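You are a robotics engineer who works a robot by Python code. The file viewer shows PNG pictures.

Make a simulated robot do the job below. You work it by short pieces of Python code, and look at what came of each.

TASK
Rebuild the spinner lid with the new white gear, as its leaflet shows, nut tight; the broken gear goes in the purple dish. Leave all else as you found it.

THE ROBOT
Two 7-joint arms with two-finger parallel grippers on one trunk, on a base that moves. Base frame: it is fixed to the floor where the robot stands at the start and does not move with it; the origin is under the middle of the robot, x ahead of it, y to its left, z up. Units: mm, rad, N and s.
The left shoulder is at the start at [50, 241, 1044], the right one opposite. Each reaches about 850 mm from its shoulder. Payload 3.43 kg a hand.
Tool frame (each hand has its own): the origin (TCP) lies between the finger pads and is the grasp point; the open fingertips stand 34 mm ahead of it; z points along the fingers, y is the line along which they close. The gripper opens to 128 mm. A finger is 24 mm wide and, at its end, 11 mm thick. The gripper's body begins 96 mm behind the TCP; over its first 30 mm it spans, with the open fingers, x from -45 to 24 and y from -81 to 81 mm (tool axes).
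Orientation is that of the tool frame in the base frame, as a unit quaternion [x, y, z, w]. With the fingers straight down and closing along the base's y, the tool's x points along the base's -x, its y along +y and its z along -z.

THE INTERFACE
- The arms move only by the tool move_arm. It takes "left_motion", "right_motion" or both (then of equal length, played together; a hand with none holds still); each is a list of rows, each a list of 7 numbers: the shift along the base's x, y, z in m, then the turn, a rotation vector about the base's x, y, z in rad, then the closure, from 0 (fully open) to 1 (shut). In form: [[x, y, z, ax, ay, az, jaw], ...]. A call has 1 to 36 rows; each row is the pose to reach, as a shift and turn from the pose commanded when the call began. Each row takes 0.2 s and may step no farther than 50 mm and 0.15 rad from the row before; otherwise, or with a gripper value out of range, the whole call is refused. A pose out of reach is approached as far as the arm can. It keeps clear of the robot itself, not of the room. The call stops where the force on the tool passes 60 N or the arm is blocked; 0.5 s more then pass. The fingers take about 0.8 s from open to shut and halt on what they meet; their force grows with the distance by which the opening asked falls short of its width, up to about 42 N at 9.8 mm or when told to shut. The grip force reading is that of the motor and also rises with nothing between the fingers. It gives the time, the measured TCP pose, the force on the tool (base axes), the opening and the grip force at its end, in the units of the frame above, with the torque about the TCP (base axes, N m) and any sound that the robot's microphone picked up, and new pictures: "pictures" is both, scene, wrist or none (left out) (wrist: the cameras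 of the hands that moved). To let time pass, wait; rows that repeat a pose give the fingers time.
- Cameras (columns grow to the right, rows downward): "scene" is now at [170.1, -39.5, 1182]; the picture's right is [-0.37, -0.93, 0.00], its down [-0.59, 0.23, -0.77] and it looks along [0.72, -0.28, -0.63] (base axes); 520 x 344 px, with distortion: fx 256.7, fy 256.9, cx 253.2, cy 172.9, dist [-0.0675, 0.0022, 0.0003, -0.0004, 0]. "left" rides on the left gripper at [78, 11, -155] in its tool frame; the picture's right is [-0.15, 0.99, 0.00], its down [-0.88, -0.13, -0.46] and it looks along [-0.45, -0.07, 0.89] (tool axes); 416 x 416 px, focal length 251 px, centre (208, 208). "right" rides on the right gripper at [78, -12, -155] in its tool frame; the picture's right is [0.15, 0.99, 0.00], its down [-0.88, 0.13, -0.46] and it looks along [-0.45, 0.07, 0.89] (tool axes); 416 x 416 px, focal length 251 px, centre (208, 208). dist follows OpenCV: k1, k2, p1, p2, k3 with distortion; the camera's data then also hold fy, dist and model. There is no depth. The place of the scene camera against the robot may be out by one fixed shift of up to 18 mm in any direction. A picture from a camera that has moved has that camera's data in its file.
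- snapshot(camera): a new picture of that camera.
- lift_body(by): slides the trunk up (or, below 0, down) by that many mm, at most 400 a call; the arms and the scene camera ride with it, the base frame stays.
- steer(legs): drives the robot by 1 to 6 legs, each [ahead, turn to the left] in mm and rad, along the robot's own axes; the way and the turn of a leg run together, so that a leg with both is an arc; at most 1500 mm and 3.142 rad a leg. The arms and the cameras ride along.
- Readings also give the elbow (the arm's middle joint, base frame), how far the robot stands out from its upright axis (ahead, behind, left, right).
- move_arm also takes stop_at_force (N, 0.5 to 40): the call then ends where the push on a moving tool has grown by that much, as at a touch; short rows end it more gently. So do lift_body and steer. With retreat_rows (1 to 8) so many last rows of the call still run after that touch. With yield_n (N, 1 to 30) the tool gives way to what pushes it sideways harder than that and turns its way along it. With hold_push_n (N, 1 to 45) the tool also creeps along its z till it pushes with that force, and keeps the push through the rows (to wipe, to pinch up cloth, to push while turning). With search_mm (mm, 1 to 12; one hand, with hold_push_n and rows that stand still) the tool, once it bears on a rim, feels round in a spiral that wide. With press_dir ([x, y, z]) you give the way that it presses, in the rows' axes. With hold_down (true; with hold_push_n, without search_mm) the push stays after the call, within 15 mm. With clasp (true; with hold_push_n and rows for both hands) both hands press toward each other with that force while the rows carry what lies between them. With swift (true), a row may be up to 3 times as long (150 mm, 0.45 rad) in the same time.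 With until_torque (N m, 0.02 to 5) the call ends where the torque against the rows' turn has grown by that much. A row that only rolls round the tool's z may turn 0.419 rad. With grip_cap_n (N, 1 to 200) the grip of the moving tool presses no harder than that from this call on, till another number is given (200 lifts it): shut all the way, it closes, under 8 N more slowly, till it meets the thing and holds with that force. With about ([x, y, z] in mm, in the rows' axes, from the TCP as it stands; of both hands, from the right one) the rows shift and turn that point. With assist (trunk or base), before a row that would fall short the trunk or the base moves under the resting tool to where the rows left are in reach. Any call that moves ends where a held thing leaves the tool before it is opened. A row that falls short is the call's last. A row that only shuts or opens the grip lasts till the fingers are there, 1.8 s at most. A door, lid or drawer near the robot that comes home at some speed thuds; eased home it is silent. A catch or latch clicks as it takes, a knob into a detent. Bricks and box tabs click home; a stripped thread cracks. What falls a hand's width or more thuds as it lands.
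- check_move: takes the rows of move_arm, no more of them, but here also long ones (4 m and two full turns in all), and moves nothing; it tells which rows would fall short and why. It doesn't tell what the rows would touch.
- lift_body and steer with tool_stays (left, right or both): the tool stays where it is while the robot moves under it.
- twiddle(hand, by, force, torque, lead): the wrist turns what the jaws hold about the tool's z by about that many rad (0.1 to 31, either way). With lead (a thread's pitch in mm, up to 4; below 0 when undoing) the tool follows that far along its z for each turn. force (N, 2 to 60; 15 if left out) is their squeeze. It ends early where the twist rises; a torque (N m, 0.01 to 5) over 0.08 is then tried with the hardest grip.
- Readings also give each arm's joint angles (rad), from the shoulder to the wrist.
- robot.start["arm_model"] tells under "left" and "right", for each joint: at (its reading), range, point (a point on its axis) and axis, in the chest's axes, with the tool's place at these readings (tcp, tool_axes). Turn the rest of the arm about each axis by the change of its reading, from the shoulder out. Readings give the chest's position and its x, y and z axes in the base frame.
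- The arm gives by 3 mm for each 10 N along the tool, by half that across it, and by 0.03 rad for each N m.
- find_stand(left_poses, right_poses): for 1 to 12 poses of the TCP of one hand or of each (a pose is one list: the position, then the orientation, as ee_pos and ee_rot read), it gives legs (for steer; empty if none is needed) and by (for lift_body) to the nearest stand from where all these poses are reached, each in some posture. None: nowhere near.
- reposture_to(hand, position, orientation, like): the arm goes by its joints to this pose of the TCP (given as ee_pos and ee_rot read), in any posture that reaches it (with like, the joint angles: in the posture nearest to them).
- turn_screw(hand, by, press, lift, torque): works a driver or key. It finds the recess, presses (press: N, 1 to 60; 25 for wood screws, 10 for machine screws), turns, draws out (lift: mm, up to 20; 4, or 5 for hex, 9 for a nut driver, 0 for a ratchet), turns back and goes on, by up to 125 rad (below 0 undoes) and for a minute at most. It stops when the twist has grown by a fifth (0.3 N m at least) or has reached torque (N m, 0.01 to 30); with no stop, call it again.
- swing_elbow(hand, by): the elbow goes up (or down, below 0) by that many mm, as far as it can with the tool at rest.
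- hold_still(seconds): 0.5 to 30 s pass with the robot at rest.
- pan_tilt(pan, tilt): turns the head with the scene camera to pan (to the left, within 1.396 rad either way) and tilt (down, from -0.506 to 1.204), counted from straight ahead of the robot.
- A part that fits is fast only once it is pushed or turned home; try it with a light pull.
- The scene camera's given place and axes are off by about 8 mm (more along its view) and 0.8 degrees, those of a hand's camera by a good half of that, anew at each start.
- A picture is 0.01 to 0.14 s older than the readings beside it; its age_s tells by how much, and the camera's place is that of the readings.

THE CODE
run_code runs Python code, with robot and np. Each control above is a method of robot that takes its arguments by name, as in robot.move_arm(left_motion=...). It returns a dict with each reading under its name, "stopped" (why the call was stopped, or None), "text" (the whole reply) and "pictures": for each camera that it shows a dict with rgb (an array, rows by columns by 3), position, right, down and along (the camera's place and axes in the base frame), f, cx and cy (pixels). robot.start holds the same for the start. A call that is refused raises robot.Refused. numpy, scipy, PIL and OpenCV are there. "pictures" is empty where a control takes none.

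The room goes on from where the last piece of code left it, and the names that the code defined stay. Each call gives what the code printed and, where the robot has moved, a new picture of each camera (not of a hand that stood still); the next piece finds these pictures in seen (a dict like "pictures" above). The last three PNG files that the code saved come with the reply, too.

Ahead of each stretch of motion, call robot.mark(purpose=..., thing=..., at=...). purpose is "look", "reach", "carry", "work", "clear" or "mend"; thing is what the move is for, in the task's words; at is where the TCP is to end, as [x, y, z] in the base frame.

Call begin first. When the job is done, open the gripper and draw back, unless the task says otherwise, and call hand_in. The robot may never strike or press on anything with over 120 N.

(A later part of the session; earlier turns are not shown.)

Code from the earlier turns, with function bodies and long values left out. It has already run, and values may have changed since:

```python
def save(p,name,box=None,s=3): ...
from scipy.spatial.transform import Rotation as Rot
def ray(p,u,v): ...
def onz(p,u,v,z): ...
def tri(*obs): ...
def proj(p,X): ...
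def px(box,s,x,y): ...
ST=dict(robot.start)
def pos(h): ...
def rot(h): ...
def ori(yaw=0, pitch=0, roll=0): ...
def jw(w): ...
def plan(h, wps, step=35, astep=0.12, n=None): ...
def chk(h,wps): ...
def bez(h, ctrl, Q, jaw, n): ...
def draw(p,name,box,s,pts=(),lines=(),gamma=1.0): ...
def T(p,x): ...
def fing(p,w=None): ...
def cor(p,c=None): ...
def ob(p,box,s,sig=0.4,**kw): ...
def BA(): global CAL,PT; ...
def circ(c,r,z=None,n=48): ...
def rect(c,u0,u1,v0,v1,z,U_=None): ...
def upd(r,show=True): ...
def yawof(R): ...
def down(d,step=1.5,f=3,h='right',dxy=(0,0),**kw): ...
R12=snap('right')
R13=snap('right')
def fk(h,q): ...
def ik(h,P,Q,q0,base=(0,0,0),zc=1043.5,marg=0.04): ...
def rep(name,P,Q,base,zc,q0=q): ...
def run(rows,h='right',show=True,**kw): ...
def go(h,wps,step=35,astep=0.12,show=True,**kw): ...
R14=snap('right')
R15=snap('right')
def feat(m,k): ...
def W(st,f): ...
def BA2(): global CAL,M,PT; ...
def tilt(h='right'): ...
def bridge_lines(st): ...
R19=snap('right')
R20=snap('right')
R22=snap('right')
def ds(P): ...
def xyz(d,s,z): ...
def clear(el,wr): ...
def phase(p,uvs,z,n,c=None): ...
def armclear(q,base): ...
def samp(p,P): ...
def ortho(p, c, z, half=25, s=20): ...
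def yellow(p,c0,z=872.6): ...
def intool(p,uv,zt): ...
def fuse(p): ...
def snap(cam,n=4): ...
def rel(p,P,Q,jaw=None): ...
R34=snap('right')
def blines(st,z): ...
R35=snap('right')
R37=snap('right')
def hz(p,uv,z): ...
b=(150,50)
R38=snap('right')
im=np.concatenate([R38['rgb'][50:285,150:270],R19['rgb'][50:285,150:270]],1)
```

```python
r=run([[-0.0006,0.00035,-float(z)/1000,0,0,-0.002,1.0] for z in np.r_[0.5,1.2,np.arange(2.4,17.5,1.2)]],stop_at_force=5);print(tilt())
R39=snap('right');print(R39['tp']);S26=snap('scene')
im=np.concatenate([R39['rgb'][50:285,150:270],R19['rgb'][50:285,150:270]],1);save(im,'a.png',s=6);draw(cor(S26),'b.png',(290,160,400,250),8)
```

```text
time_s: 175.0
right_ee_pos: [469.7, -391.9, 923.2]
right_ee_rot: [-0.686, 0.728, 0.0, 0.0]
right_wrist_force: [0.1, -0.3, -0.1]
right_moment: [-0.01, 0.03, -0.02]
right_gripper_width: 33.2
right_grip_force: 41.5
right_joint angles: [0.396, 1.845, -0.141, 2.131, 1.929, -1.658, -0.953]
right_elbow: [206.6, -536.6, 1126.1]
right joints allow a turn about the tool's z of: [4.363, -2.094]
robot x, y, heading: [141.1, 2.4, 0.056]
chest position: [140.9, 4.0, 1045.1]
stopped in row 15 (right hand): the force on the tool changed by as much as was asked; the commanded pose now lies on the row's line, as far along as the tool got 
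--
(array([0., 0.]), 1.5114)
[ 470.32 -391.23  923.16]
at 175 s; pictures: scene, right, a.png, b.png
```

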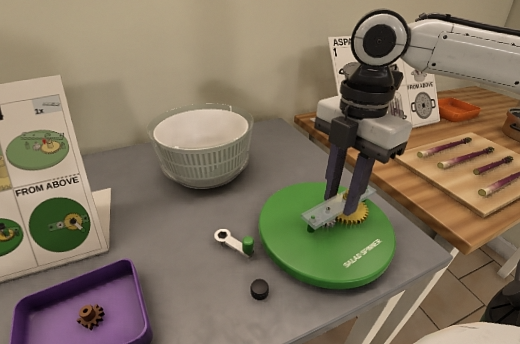

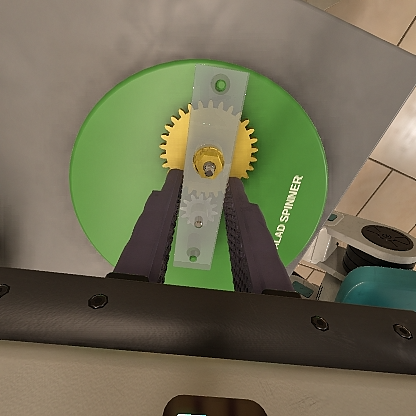

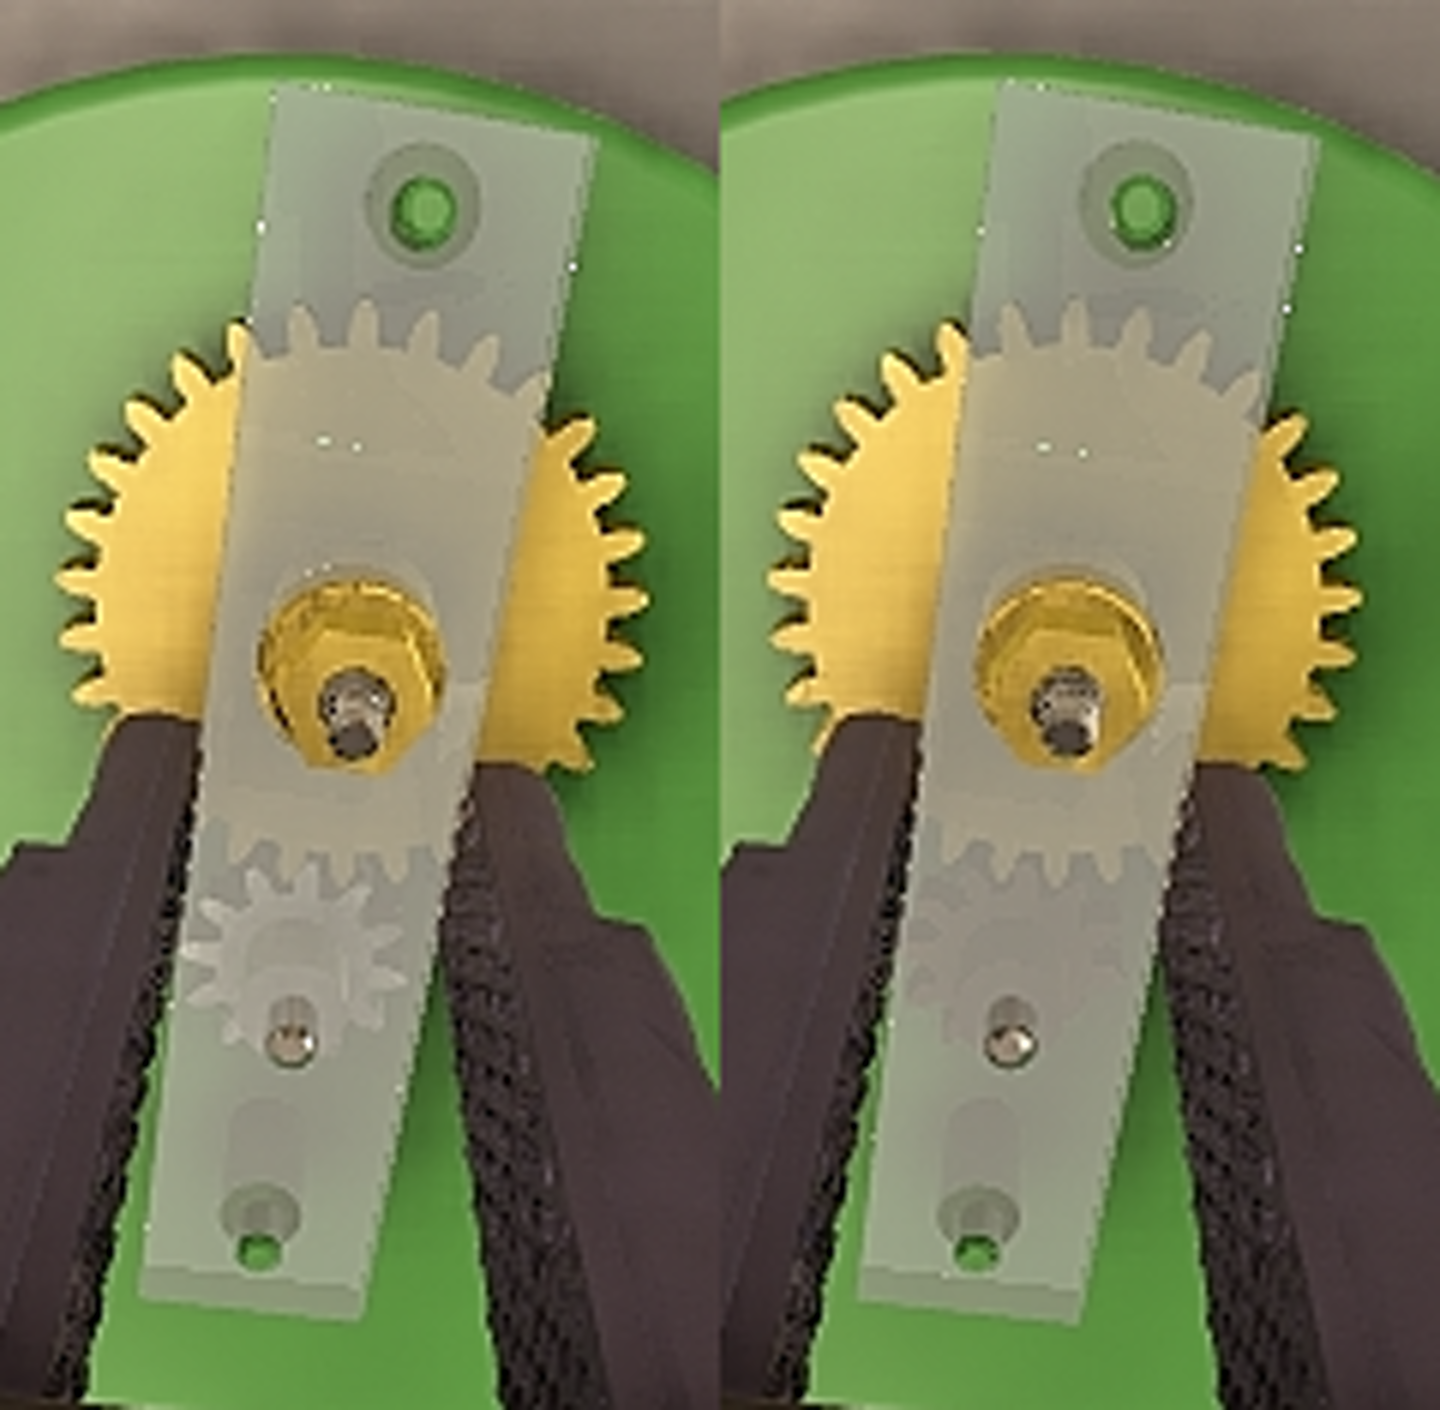

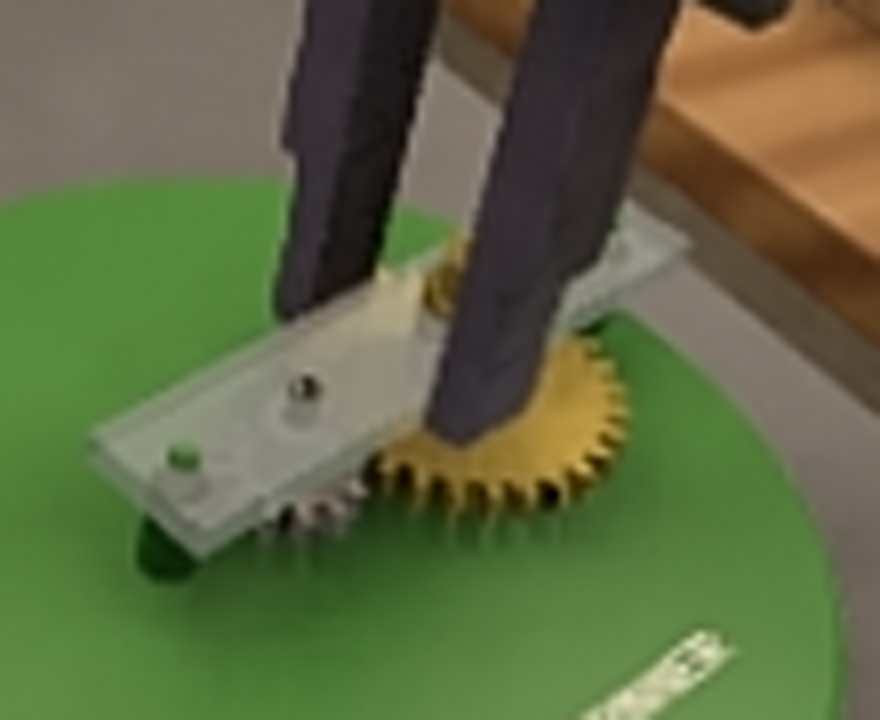

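```python
robot.mark(purpose='clear',thing='bridge',at=[470,-392,960])
r=go('right',[(None,None,jw(48))],show=False)
R40=snap('right')
g=R14['tp']/2+R15['tp']/2;print(g)
robot.mark(purpose='reach',thing='crank',at=[g[0],g[1],875.5])
ST['right_ee_pos']=R40['tp'].tolist();p=pos('right')
r=go('right',[(p+[0,0,20],None,None),(p+[4,8,42],ori(1.45),None),([520,-290,965],ori(0.9),None),([565,-215,935],ori(0.42),jw(44)),([g[0],g[1],908],ori(0.3),None),([g[0],g[1],891],None,None)],astep=0.14);print(tilt())
R41=snap('right');print(R41['tp'])
CKc=onz(cor(R15),*px((110,60),5,470,647),849.3);CKk=onz(cor(R15),*px((110,60),5,538,277),876.3);print(CKc,CKk)
draw(cor(R41),'a.png',(160,70,270,220),8,pts=[CKc,CKk],lines=[circ(CKc,14.5)]);draw(cor(R40),'b.png',(150,50,270,285),5)
```

```text
[ 570.86 -205.22  874.26]
time_s: 178.5
right_ee_pos: [570.1, -206.0, 890.9]
right_ee_rot: [-0.147, 0.989, -0.002, -0.001]
right_wrist_force: [-0.9, 0.3, -0.3]
right_moment: [-0.04, -0.02, 0.03]
right_gripper_width: 45.0
right_grip_force: 0.0
right_joint angles: [-0.707, 2.416, 0.745, 1.948, 2.101, -1.232, 0.623]
right_elbow: [381.9, -417.8, 1219.2]
right joints allow a turn about the tool's z of: [2.443, -3.665]
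robot x, y, heading: [141.1, 2.4, 0.056]
chest position: [141.0, 4.0, 1045.1] 
--
(array([-1.4, -4.3]), 0.2951)
[ 570.04 -205.25  891.1 ]
[ 569.58 -205.74  849.3 ] [ 514.98 -223.03  876.3 ]
at 179 s; pictures: scene, right, a.png, b.png
```

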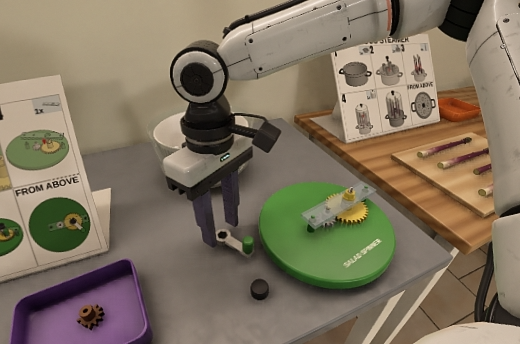

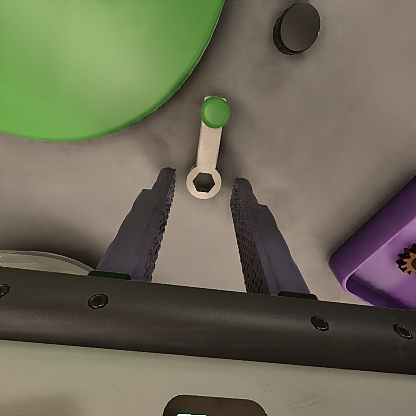

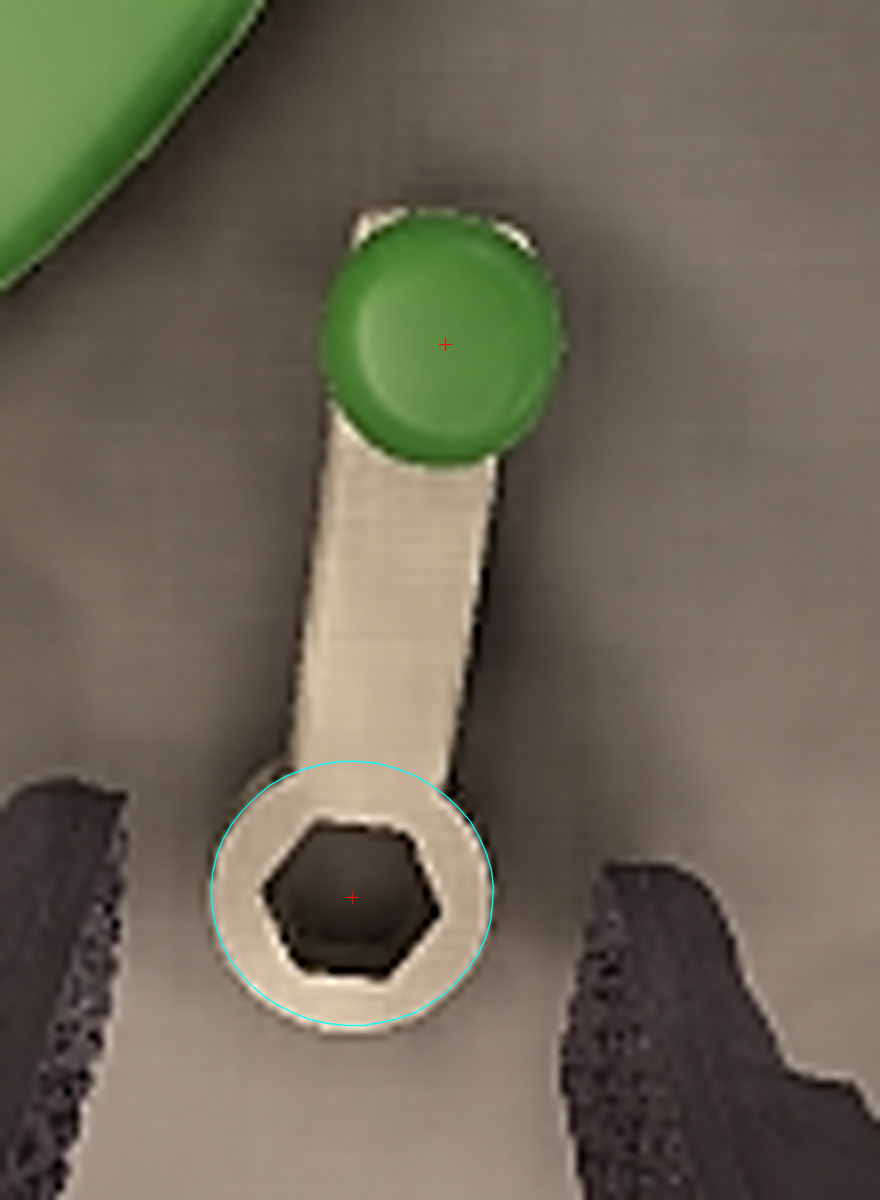

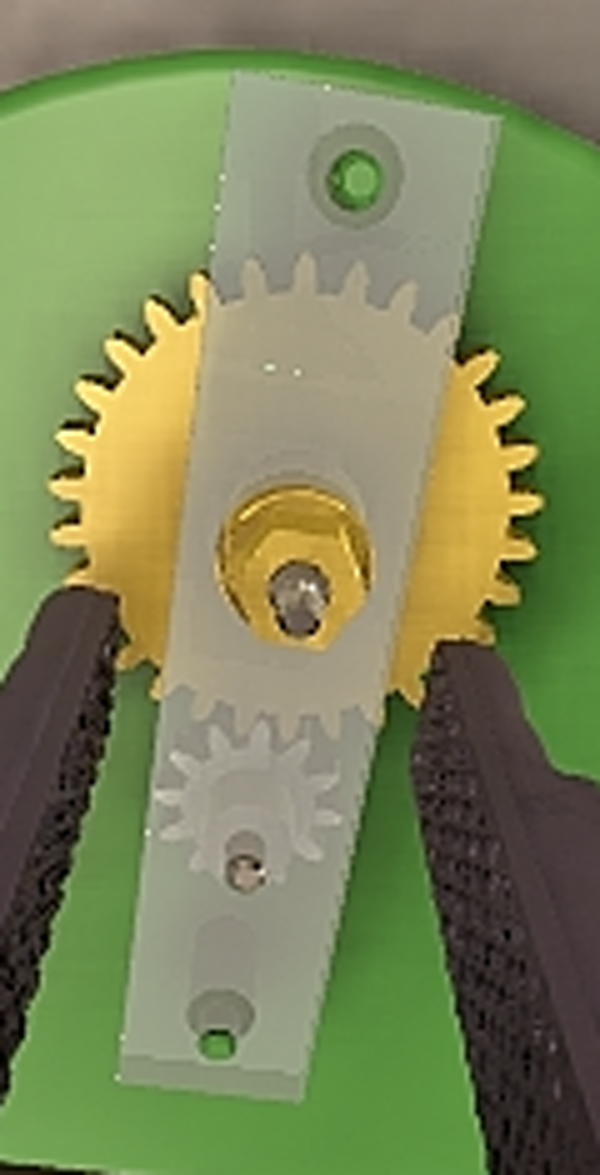

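```python
r=run([[0.0002,0,-z/1000,0.002,0,0.003,jw(w)] for z,w in((8,43),(13,41),(15.6,40))],show=False)
H=onz(cor(R40),*px((150,50),5,298,589),909);print(H)
robot.mark(purpose='carry',thing='crank',at=[H[0],H[1],935])
r=run([[0,0,0,0,0,0,1.0]]);print(tilt())
R42=snap('right');ST['right_ee_pos']=R42['tp'].tolist();p=pos('right')
r=go('right',[(p+[0,0,20],None,None),(p+[-5,-10,65],None,None),([530,-285,970],ori(0.37),None),([H[0]+6,H[1]+12,968],ori(0.467),None),([H[0],H[1],961],None,None)],step=40);print(tilt())
R43=snap('right');print(R43['tp'],R13['tp'])
im=np.concatenate([R43['rgb'][85:230,140:280],R13['rgb'][85:230,140:280]],1);save(im,'a.png',s=6)
im=np.concatenate([R42['rgb'][85:230,170:250],R14['rgb'][85:230,170:250]],1);save(im,'b.png',s=8)
```

```text
[ 468.74 -414.68  909.  ]
time_s: 180.2
right_ee_pos: [570.2, -204.5, 874.6]
right_ee_rot: [-0.147, 0.989, -0.001, 0.0]
right_wrist_force: [0.1, 1.1, 0.4]
right_mean force: [-0.23, 0.1, 0.03]
right_moment: [0.01, 0.0, 0.01]
right_gripper_width: 28.7
right_grip_force: 42.5
right_joint angles: [-0.754, 2.402, 0.757, 1.96, 2.054, -1.213, 0.646]
right_elbow: [385.7, -425.3, 1207.8]
right joints allow a turn about the tool's z of: [2.443, -3.665]
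robot x, y, heading: [141.1, 2.4, 0.056]
chest position: [141.6, 3.5, 1044.6] 
--
(array([ 0.3, -2. ]), 0.2951)
time_s: 183.3
right_ee_pos: [467.6, -415.9, 961.9]
right_ee_rot: [-0.231, 0.973, 0.0, 0.0]
right_wrist_force: [-0.1, 0.4, -0.3]
right_moment: [-0.01, -0.03, 0.02]
right_gripper_width: 28.7
right_grip_force: 41.7
right_joint angles: [0.613, 1.669, -0.134, 2.037, 1.874, -1.957, 0.075]
right_elbow: [222.6, -542.4, 1079.2]
right joints allow a turn about the tool's z of: [3.316, -2.967]
robot x, y, heading: [141.1, 2.4, 0.056]
chest position: [141.0, 3.6, 1044.6] 
--
(array([0., 0.]), 0.4662)
[ 467.1  -416.03  962.1 ] [ 467.64 -414.03  967.81]
at 183 s; pictures: scene, right, a.png, b.png
```

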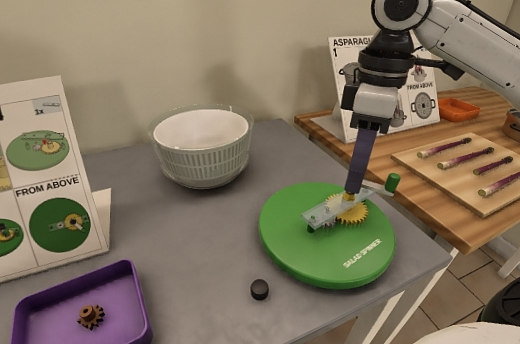

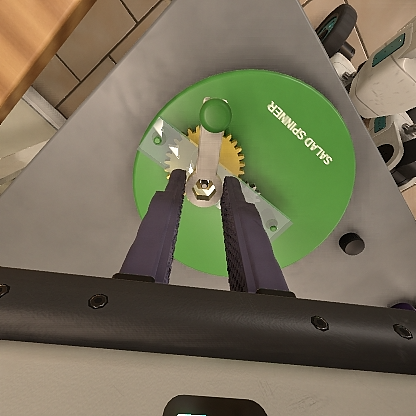

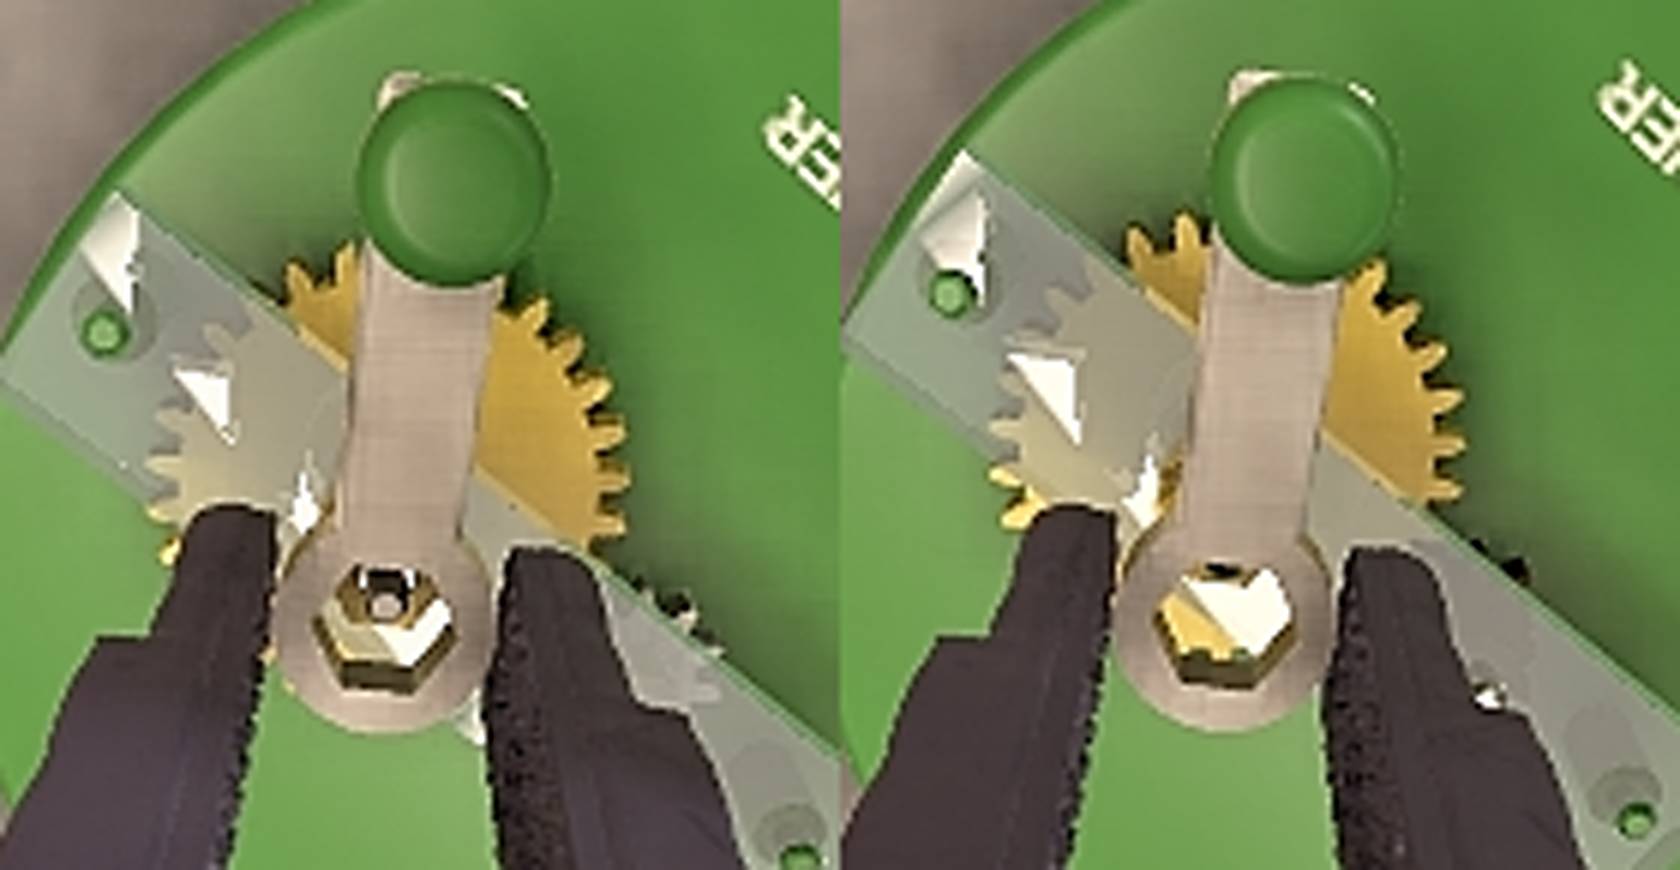

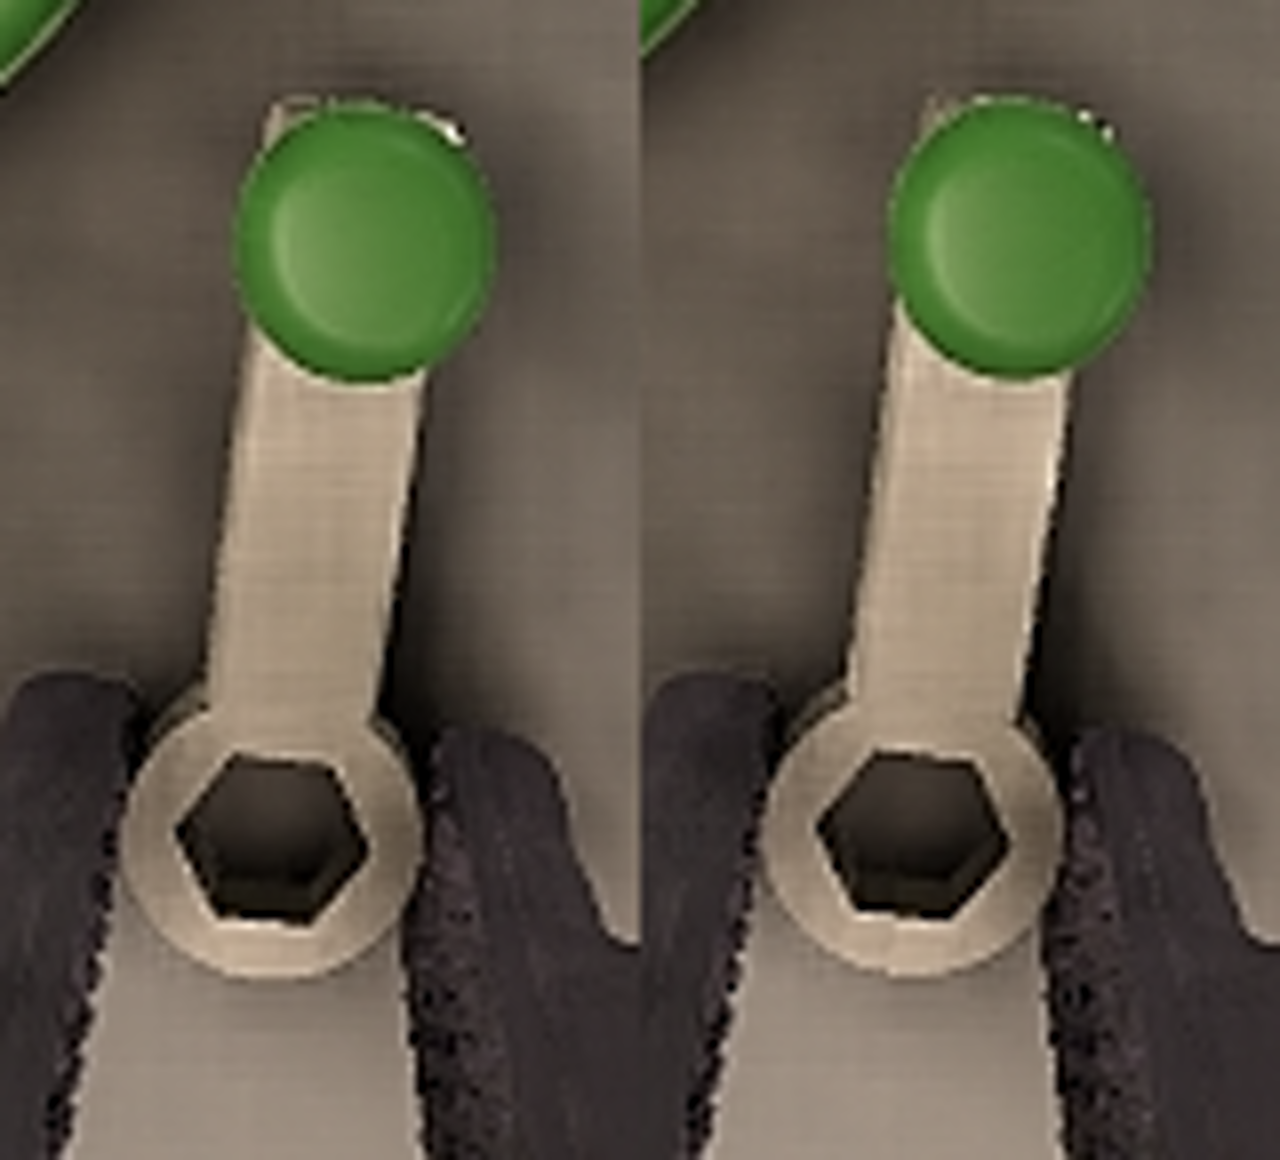

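```python
hc=intool(R42,px((170,85),8,272,838),25.3)*[-1,1,1];kc=intool(R42,px((170,85),8,366,245),-1.5)*[-1,1,1];a_in=np.arctan2(*(hc-kc)[1::-1])
hc0=intool(R14,px((170,85),8,272,835),25.3)*[-1,1,1];kc0=intool(R14,px((170,85),8,380,241),-1.5)*[-1,1,1];a0=np.arctan2(*(hc0-kc0)[1::-1])
print(hc,kc,a_in,'before',hc0,a0,'crank angle when taken',a0+yawof(R12['tR']))
print('hex',phase(cor(R34),[px((160,0),6,*v) for v in((314,646),(407,657),(446,752),(382,836),(292,827),(255,735))],909,6))
print('hex22',phase(cor(R22),[px((150,80),9,*v) for v in((531,240),(676,260),(731,403),(636,522),(497,510),(443,370))],909,6))
print('hole',phase(cor(R42),[px((170,85),8,*v) for v in((232,751),(331,762),(371,850),(310,926),(215,914),(173,828))],849.3,6),yawof(R42['tR']))
print('teeth 13',phase(cor(R13),[px((140,85),6,x-840,y) for x,y in((1132,227),(1185,211),(1385,258),(1422,297),(1448,344),(1463,394),(1467,445),(1461,495))],872.6,30,c=onz(cor(R13),*px((140,85),6,952-840,292),897)[:2]+[3,51.2]))
print('teeth 43',phase(cor(R43),[px((140,85),6,x,y) for x,y in((291,262),(549,298),(585,336),(611,383),(626,432),(630,483),(624,532))],872.6,30,c=onz(cor(R43),*px((140,85),6,103,332),897)[:2]+[3.2,51.2]))
print('stud z',tri((cor(R35),359.5,156),(cor(R34),*px((160,0),6,349,767))))
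print('stud',hz(R43,px((140,85),6,385,606),920),hz(R43,px((140,85),6,385,606),918),'pinR',hz(R43,px((140,85),6,103,332),897),hz(R13,px((140,85),6,112,292),897))
print('pinL',hz(R43,px((140,85),6,800,859),897),hz(R13,px((140,85),6,1636-840,820),897))
save(R35,'a.png',(320,120,380,180),12);save(R12,'b.png',(130,85,300,250),6)
```

```text
[-0.88 -0.09 25.3 ] [-58.35  -1.48  -1.5 ] 0.02420001537170122 before [-1.19 -0.14 25.3 ] 0.007204586583576518 crank angle when taken 0.4732668167418452
hex (array([ 468.28, -414.58]), np.float64(9.542812240667418), np.float64(-0.01159473432170415))
hex22 (array([ 468.13, -415.2 ]), np.float64(9.494877209837194), np.float64(-0.030611053388079058))
hole (array([ 569.74, -204.65]), np.float64(9.654104994810924), np.float64(-0.1956389916706227)) 0.29501876890716777
teeth 13 (array([ 465.97, -414.35]), np.float64(40.048319046094576), np.float64(-0.041434081788778054))
teeth 43 (array([ 469.54, -414.41]), np.float64(40.602926573223705), np.float64(-0.05663064291471977))
stud z (array([ 468.75, -414.35,  920.21]), [0.02, 0.02])
stud [2.99 0.47] [3.81 0.57] pinR [-23.01 -43.92] [-27.44 -43.88]
pinL [47.72 77.79] [43.55 77.3 ]
at 183 s; pictures: a.png, b.png
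```

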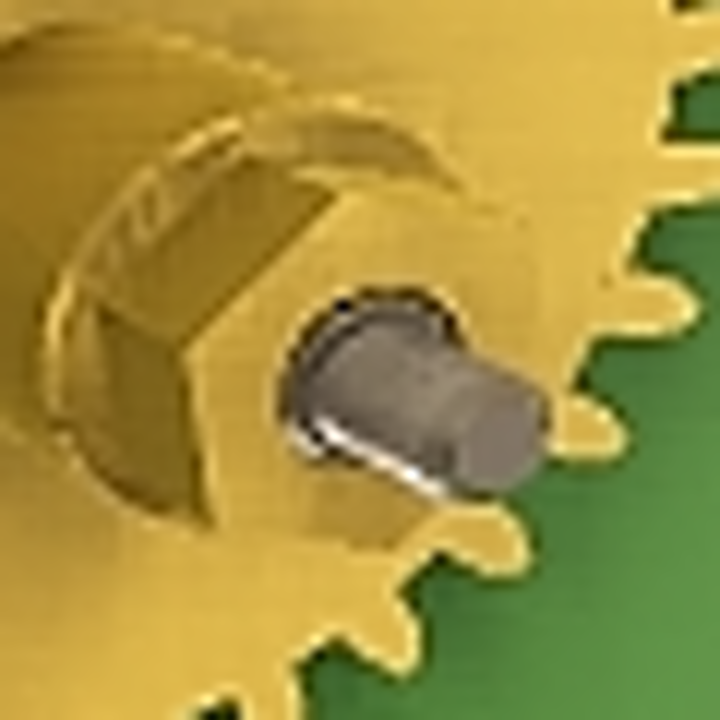

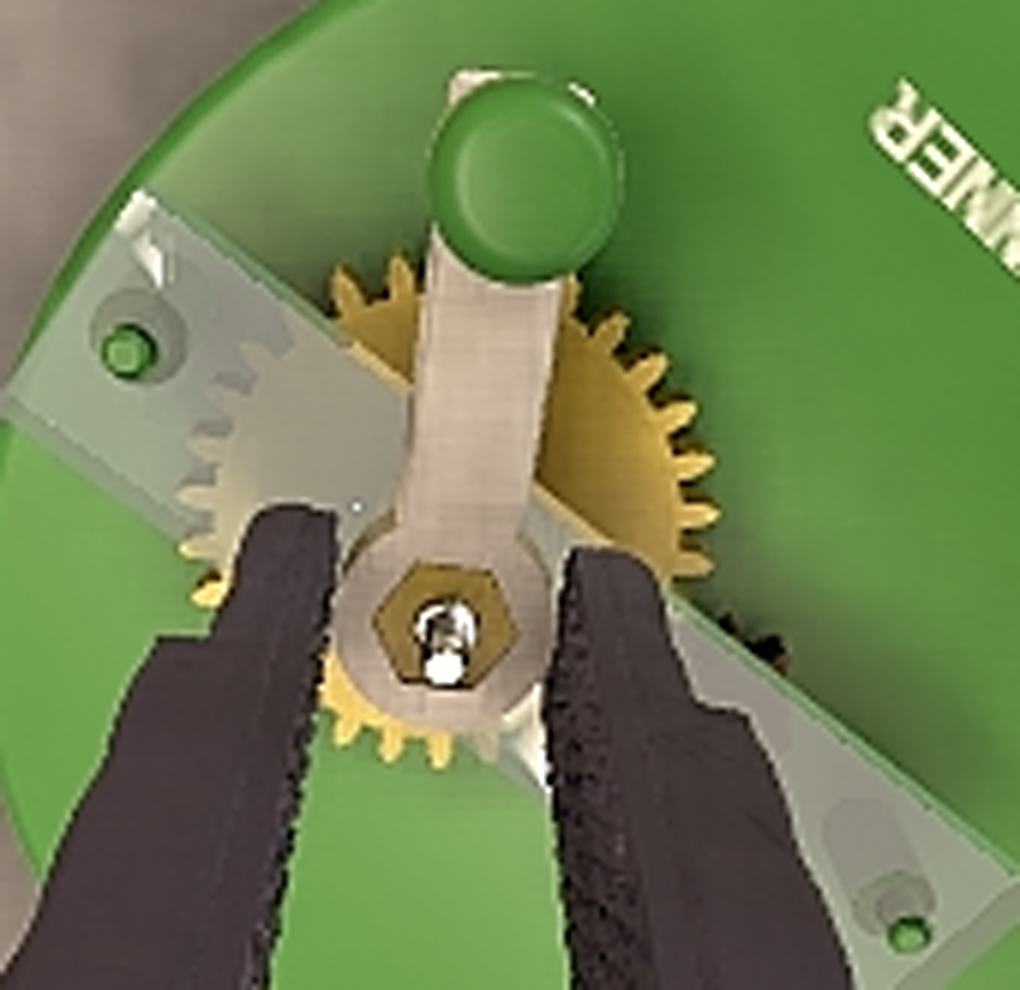

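```python
d=Rot.from_euler('z',0.466).apply([3.4,0.45,0])/1000
r=run([[float(d[0]),float(d[1]),-z/1000,0,0,-0.014,1.0] for z in (2,6,10,14.5)],stop_at_force=4);print(tilt())
R44=snap('right');print(R44['tp']);save(R44,'a.png',(130,85,300,250),6)
```

```text
time_s: 184.6
right_ee_pos: [470.9, -414.4, 946.8]
right_ee_rot: [-0.228, 0.974, 0.0, 0.0]
right_wrist_force: [-0.3, -0.4, -0.9]
right_moment: [0.01, 0.0, -0.01]
right_gripper_width: 28.7
right_grip_force: 41.6
right_joint angles: [0.545, 1.749, -0.166, 2.056, 1.894, -1.831, 0.059]
right_elbow: [210.9, -538.7, 1099.2]
right joints allow a turn about the tool's z of: [3.316, -2.967]
robot x, y, heading: [141.1, 2.4, 0.056]
chest position: [141.0, 3.6, 1044.1] 
--
(array([0., 0.]), 0.4599)
[ 470.57 -413.83  946.78]
at 185 s; pictures: scene, right, a.png
```

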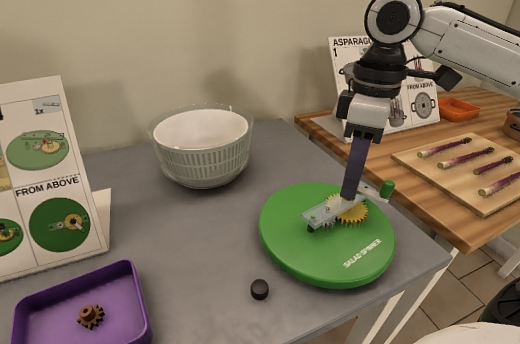

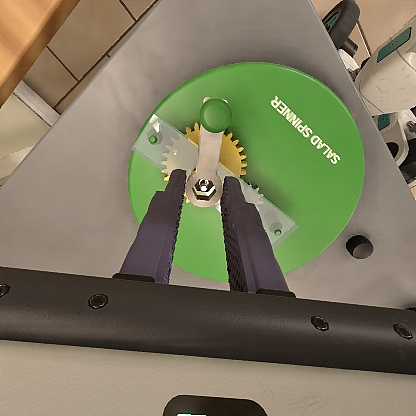

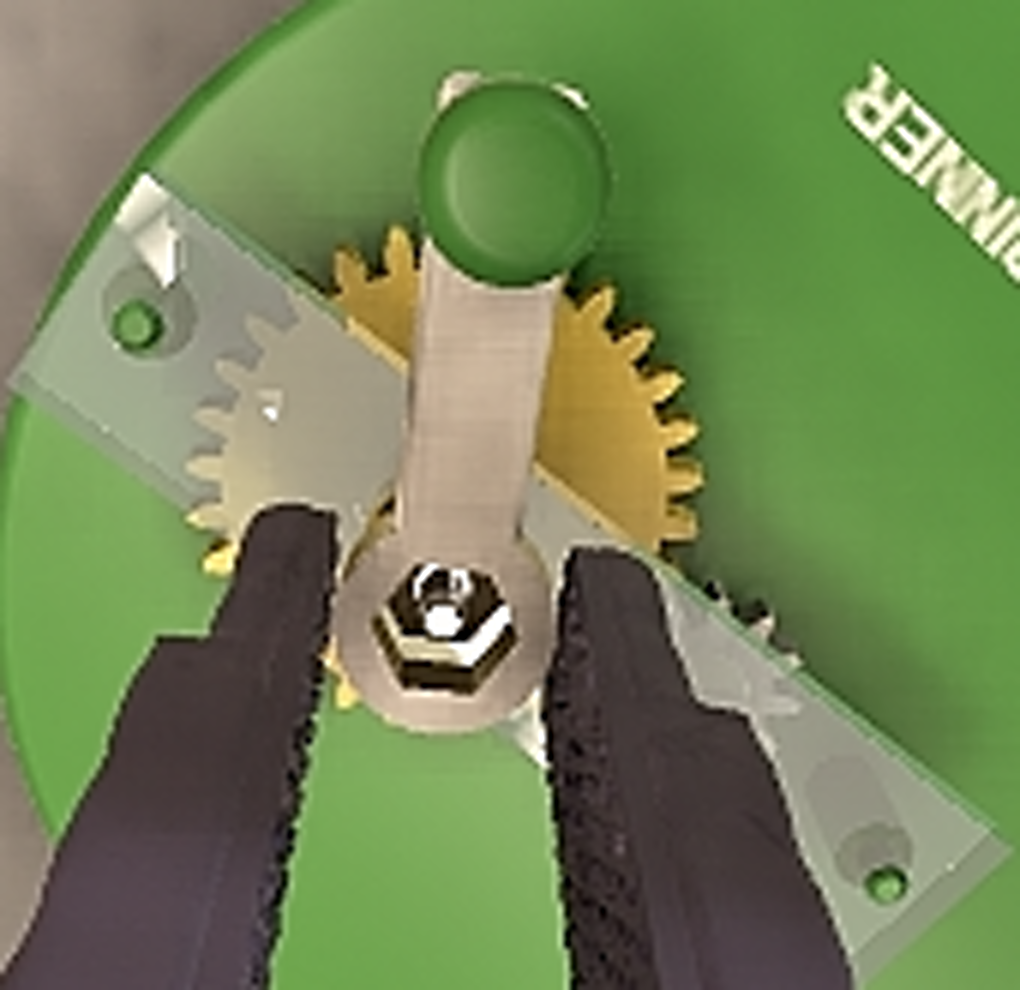

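```python
b=(130,85)
for n,z,a,c in (('pinR',897,(136,326),(127,352)),('stud',921.3,(442,620),(443,667)),('hub',909.5,(442,586),(446,627)),('pinL',897,(887,886),(909,936))):
    print(n,hz(R44,px(b,6,*a),z),hz(R12,px(b,6,*c),z))
print(R12['tp'])
```

```text
pinR [-27.08 -44.99] [-26.63 -43.87]
stud [-1.92 -0.49] [-0.94 -0.08]
hub [-1.8  -0.59] [-1.09  0.16]
pinL [43.26 77.33] [44.36 77.95]
[ 467.84 -414.76  934.86]
at 185 s; pictures: none, as the robot has not moved
```

```python
r=run([[-0.00055,-0.0009,-float(z)/1000,0,0,-0.003,1.0] for z in np.r_[0.2,0.8,np.arange(1.8,16,1.2)]],stop_at_force=5);print(tilt())
R45=snap('right');print(R45['tp']);save(R45,'a.png',(130,85,300,250),6);S27=snap('scene');save(S27,'b.png',(290,160,410,250),8)
```

```text
time_s: 186.5
right_ee_pos: [471.6, -414.3, 943.5]
right_ee_rot: [-0.227, 0.974, 0.0, 0.0]
right_wrist_force: [0.1, 0.7, 0.7]
right_moment: [-0.02, -0.01, 0.03]
right_gripper_width: 28.7
right_grip_force: 41.8
right_joint angles: [0.468, 1.869, -0.176, 2.058, 1.953, -1.707, 0.014]
right_elbow: [196.9, -530.4, 1130.0]
right joints allow a turn about the tool's z of: [3.316, -2.967]
robot x, y, heading: [141.1, 2.4, 0.056]
chest position: [140.2, 3.8, 1043.7]
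stopped in row 7 (right hand): the force on the tool changed by as much as was asked; the commanded pose now lies on the row's line, as far along as the tool got 
--
(array([0., 0.]), 0.4579)
[ 470.95 -413.74  944.29]
at 186 s; pictures: scene, a.png, b.png
```

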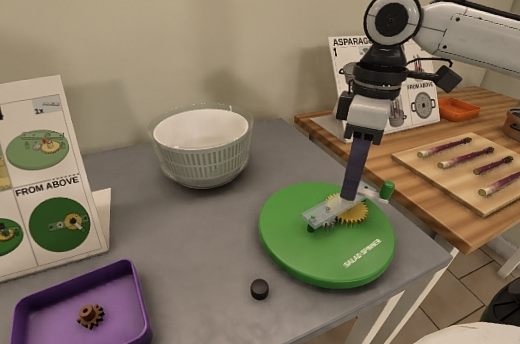

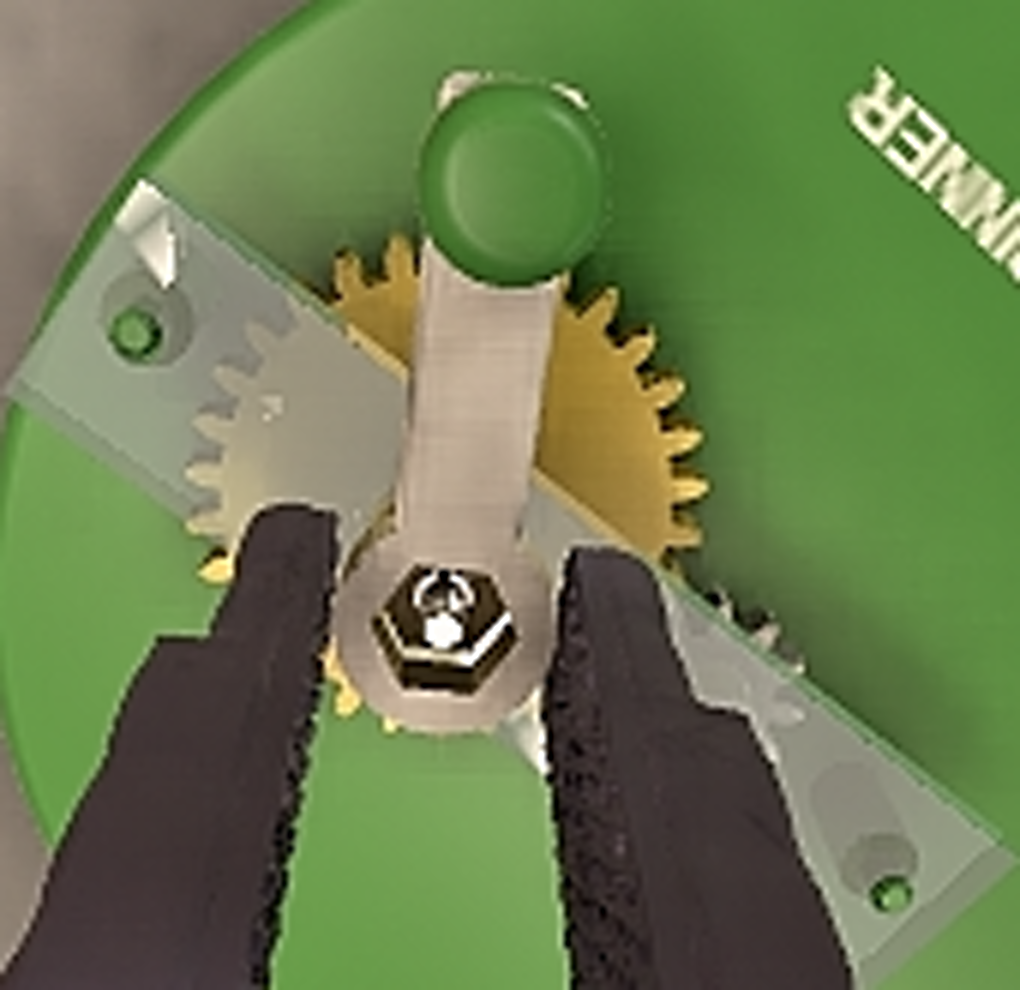

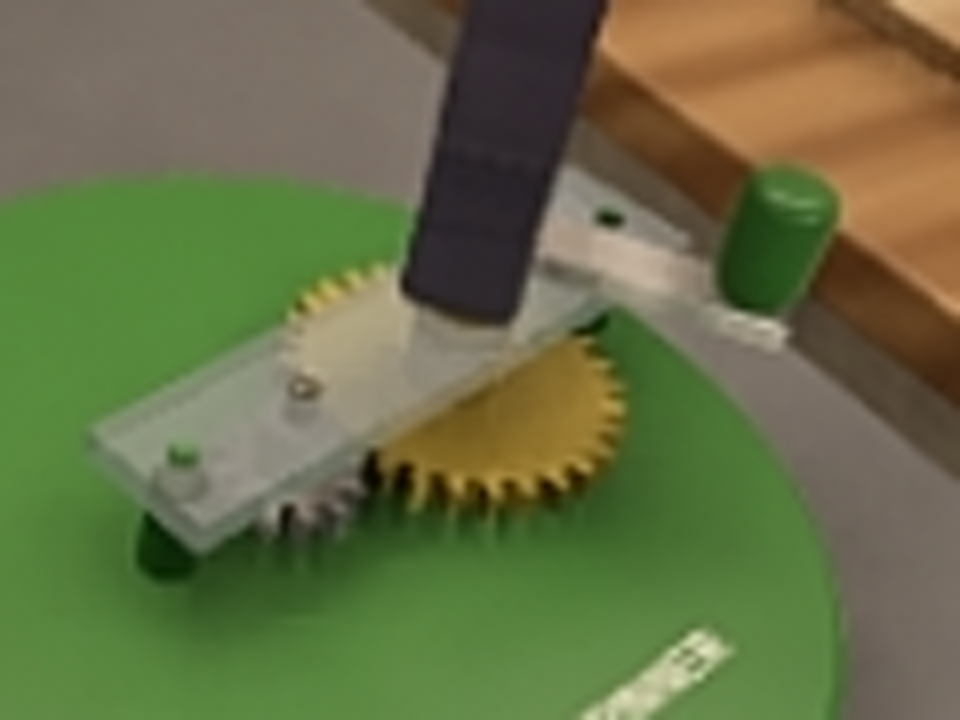

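```python
for n,z,a,c in (('pinR',897,(134,332),(127,352)),('stud',921.3,(443,630),(443,667)),('hub',909.5,(443,594),(446,627)),('pinL',897,(891,894),(909,936))):
    print(n,hz(R45,px(b,6,*a),z),hz(R12,px(b,6,*c),z))
print(intool(R45,px(b,6,443,630),23.5),intool(R45,px(b,6,443,594),35.3),intool(R45,px(b,6,444,629),25.3))
im=np.concatenate([R45['rgb'][168:212,182:226],R12['rgb'][168:212,182:226]],1);save(255*(im/255.)**0.7,'a.png',s=18)
```

```text
pinR [-26.89 -44.81] [-26.63 -43.87]
stud [-1.62 -0.29] [-0.94 -0.08]
hub [-1.69 -0.42] [-1.09  0.16]
pinL [42.98 77.19] [44.36 77.95]
[ 1.41 -0.26 23.5 ] [ 1.48 -0.39 35.3 ] [ 0.79 -0.06 25.3 ]
at 186 s; pictures: a.png
```

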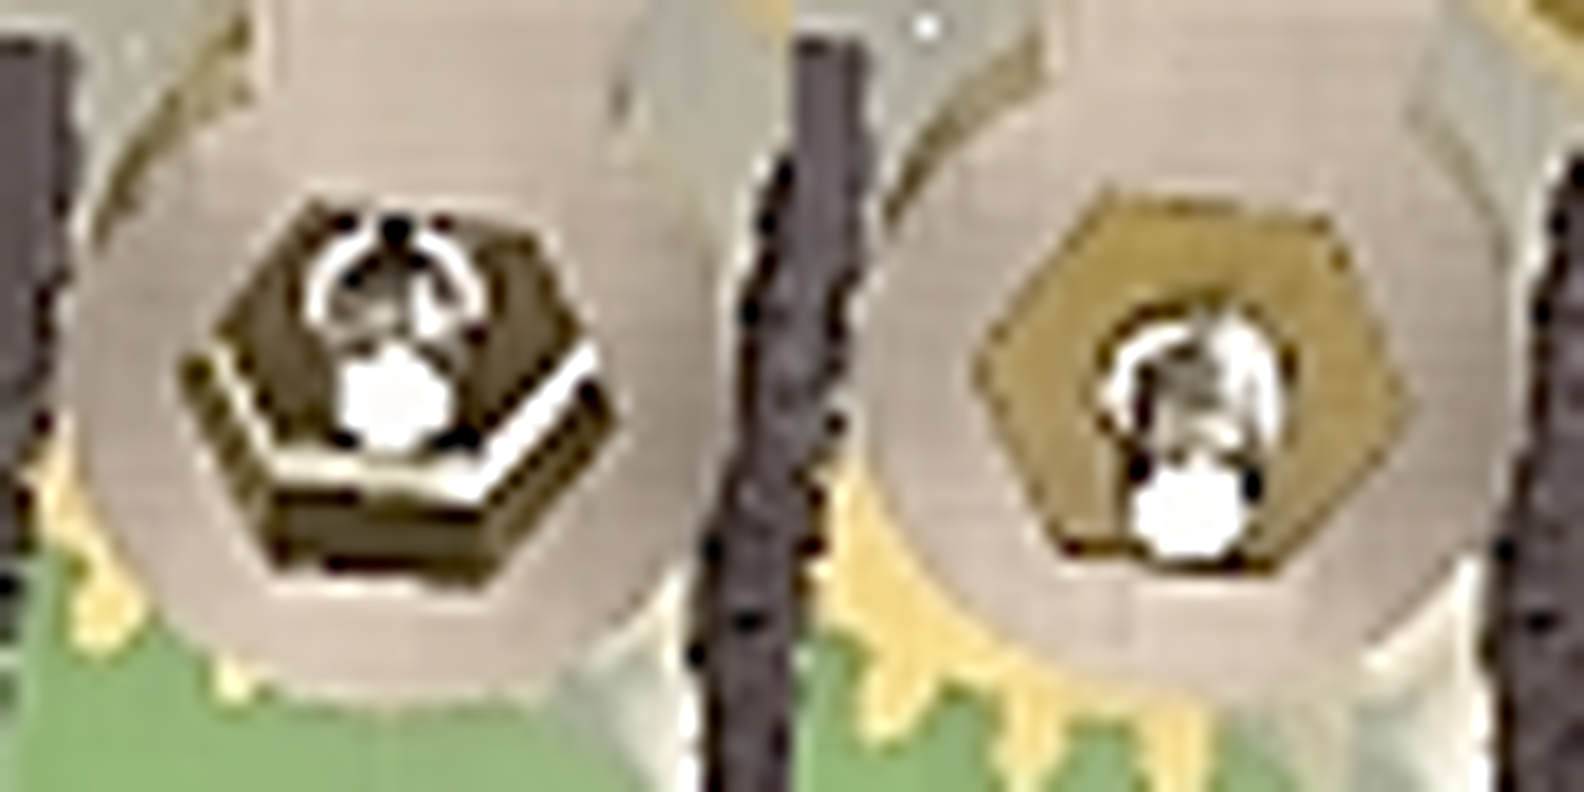

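```python
rows=[[-0.0008,-0.0008,0.0002,0,0,-0.003,1.0]]+[[-0.0008,-0.0008,-float(z)/1000,0,0,-0.003,1.0] for z in np.r_[0.2,0.8,np.arange(1.6,13,1.2)]]
r=run(rows,stop_at_force=6);print(tilt())
R46=snap('right');print(R46['tp'])
im=np.concatenate([R46['rgb'][168:212,182:226],R12['rgb'][168:212,182:226]],1);save(255*(im/255.)**0.7,'a.png',s=14)
```

```text
time_s: 189.2
right_ee_pos: [470.3, -414.8, 934.2]
right_ee_rot: [-0.223, 0.975, 0.0, 0.001]
right_wrist_force: [-0.3, 0.0, 4.7]
right_moment: [-0.01, 0.0, 0.0]
right_gripper_width: 28.7
right_grip_force: 42.0
right_joint angles: [0.496, 1.869, -0.236, 2.073, 1.936, -1.679, 0.017]
right_elbow: [196.0, -536.1, 1129.2]
right joints allow a turn about the tool's z of: [3.316, -2.967]
robot x, y, heading: [141.1, 2.4, 0.056]
chest position: [140.0, 4.0, 1043.8] 
--
(array([1.9, 0.4]), 0.4497)
[ 470.5  -414.27  934.29]
at 189 s; pictures: scene, right, a.png
```

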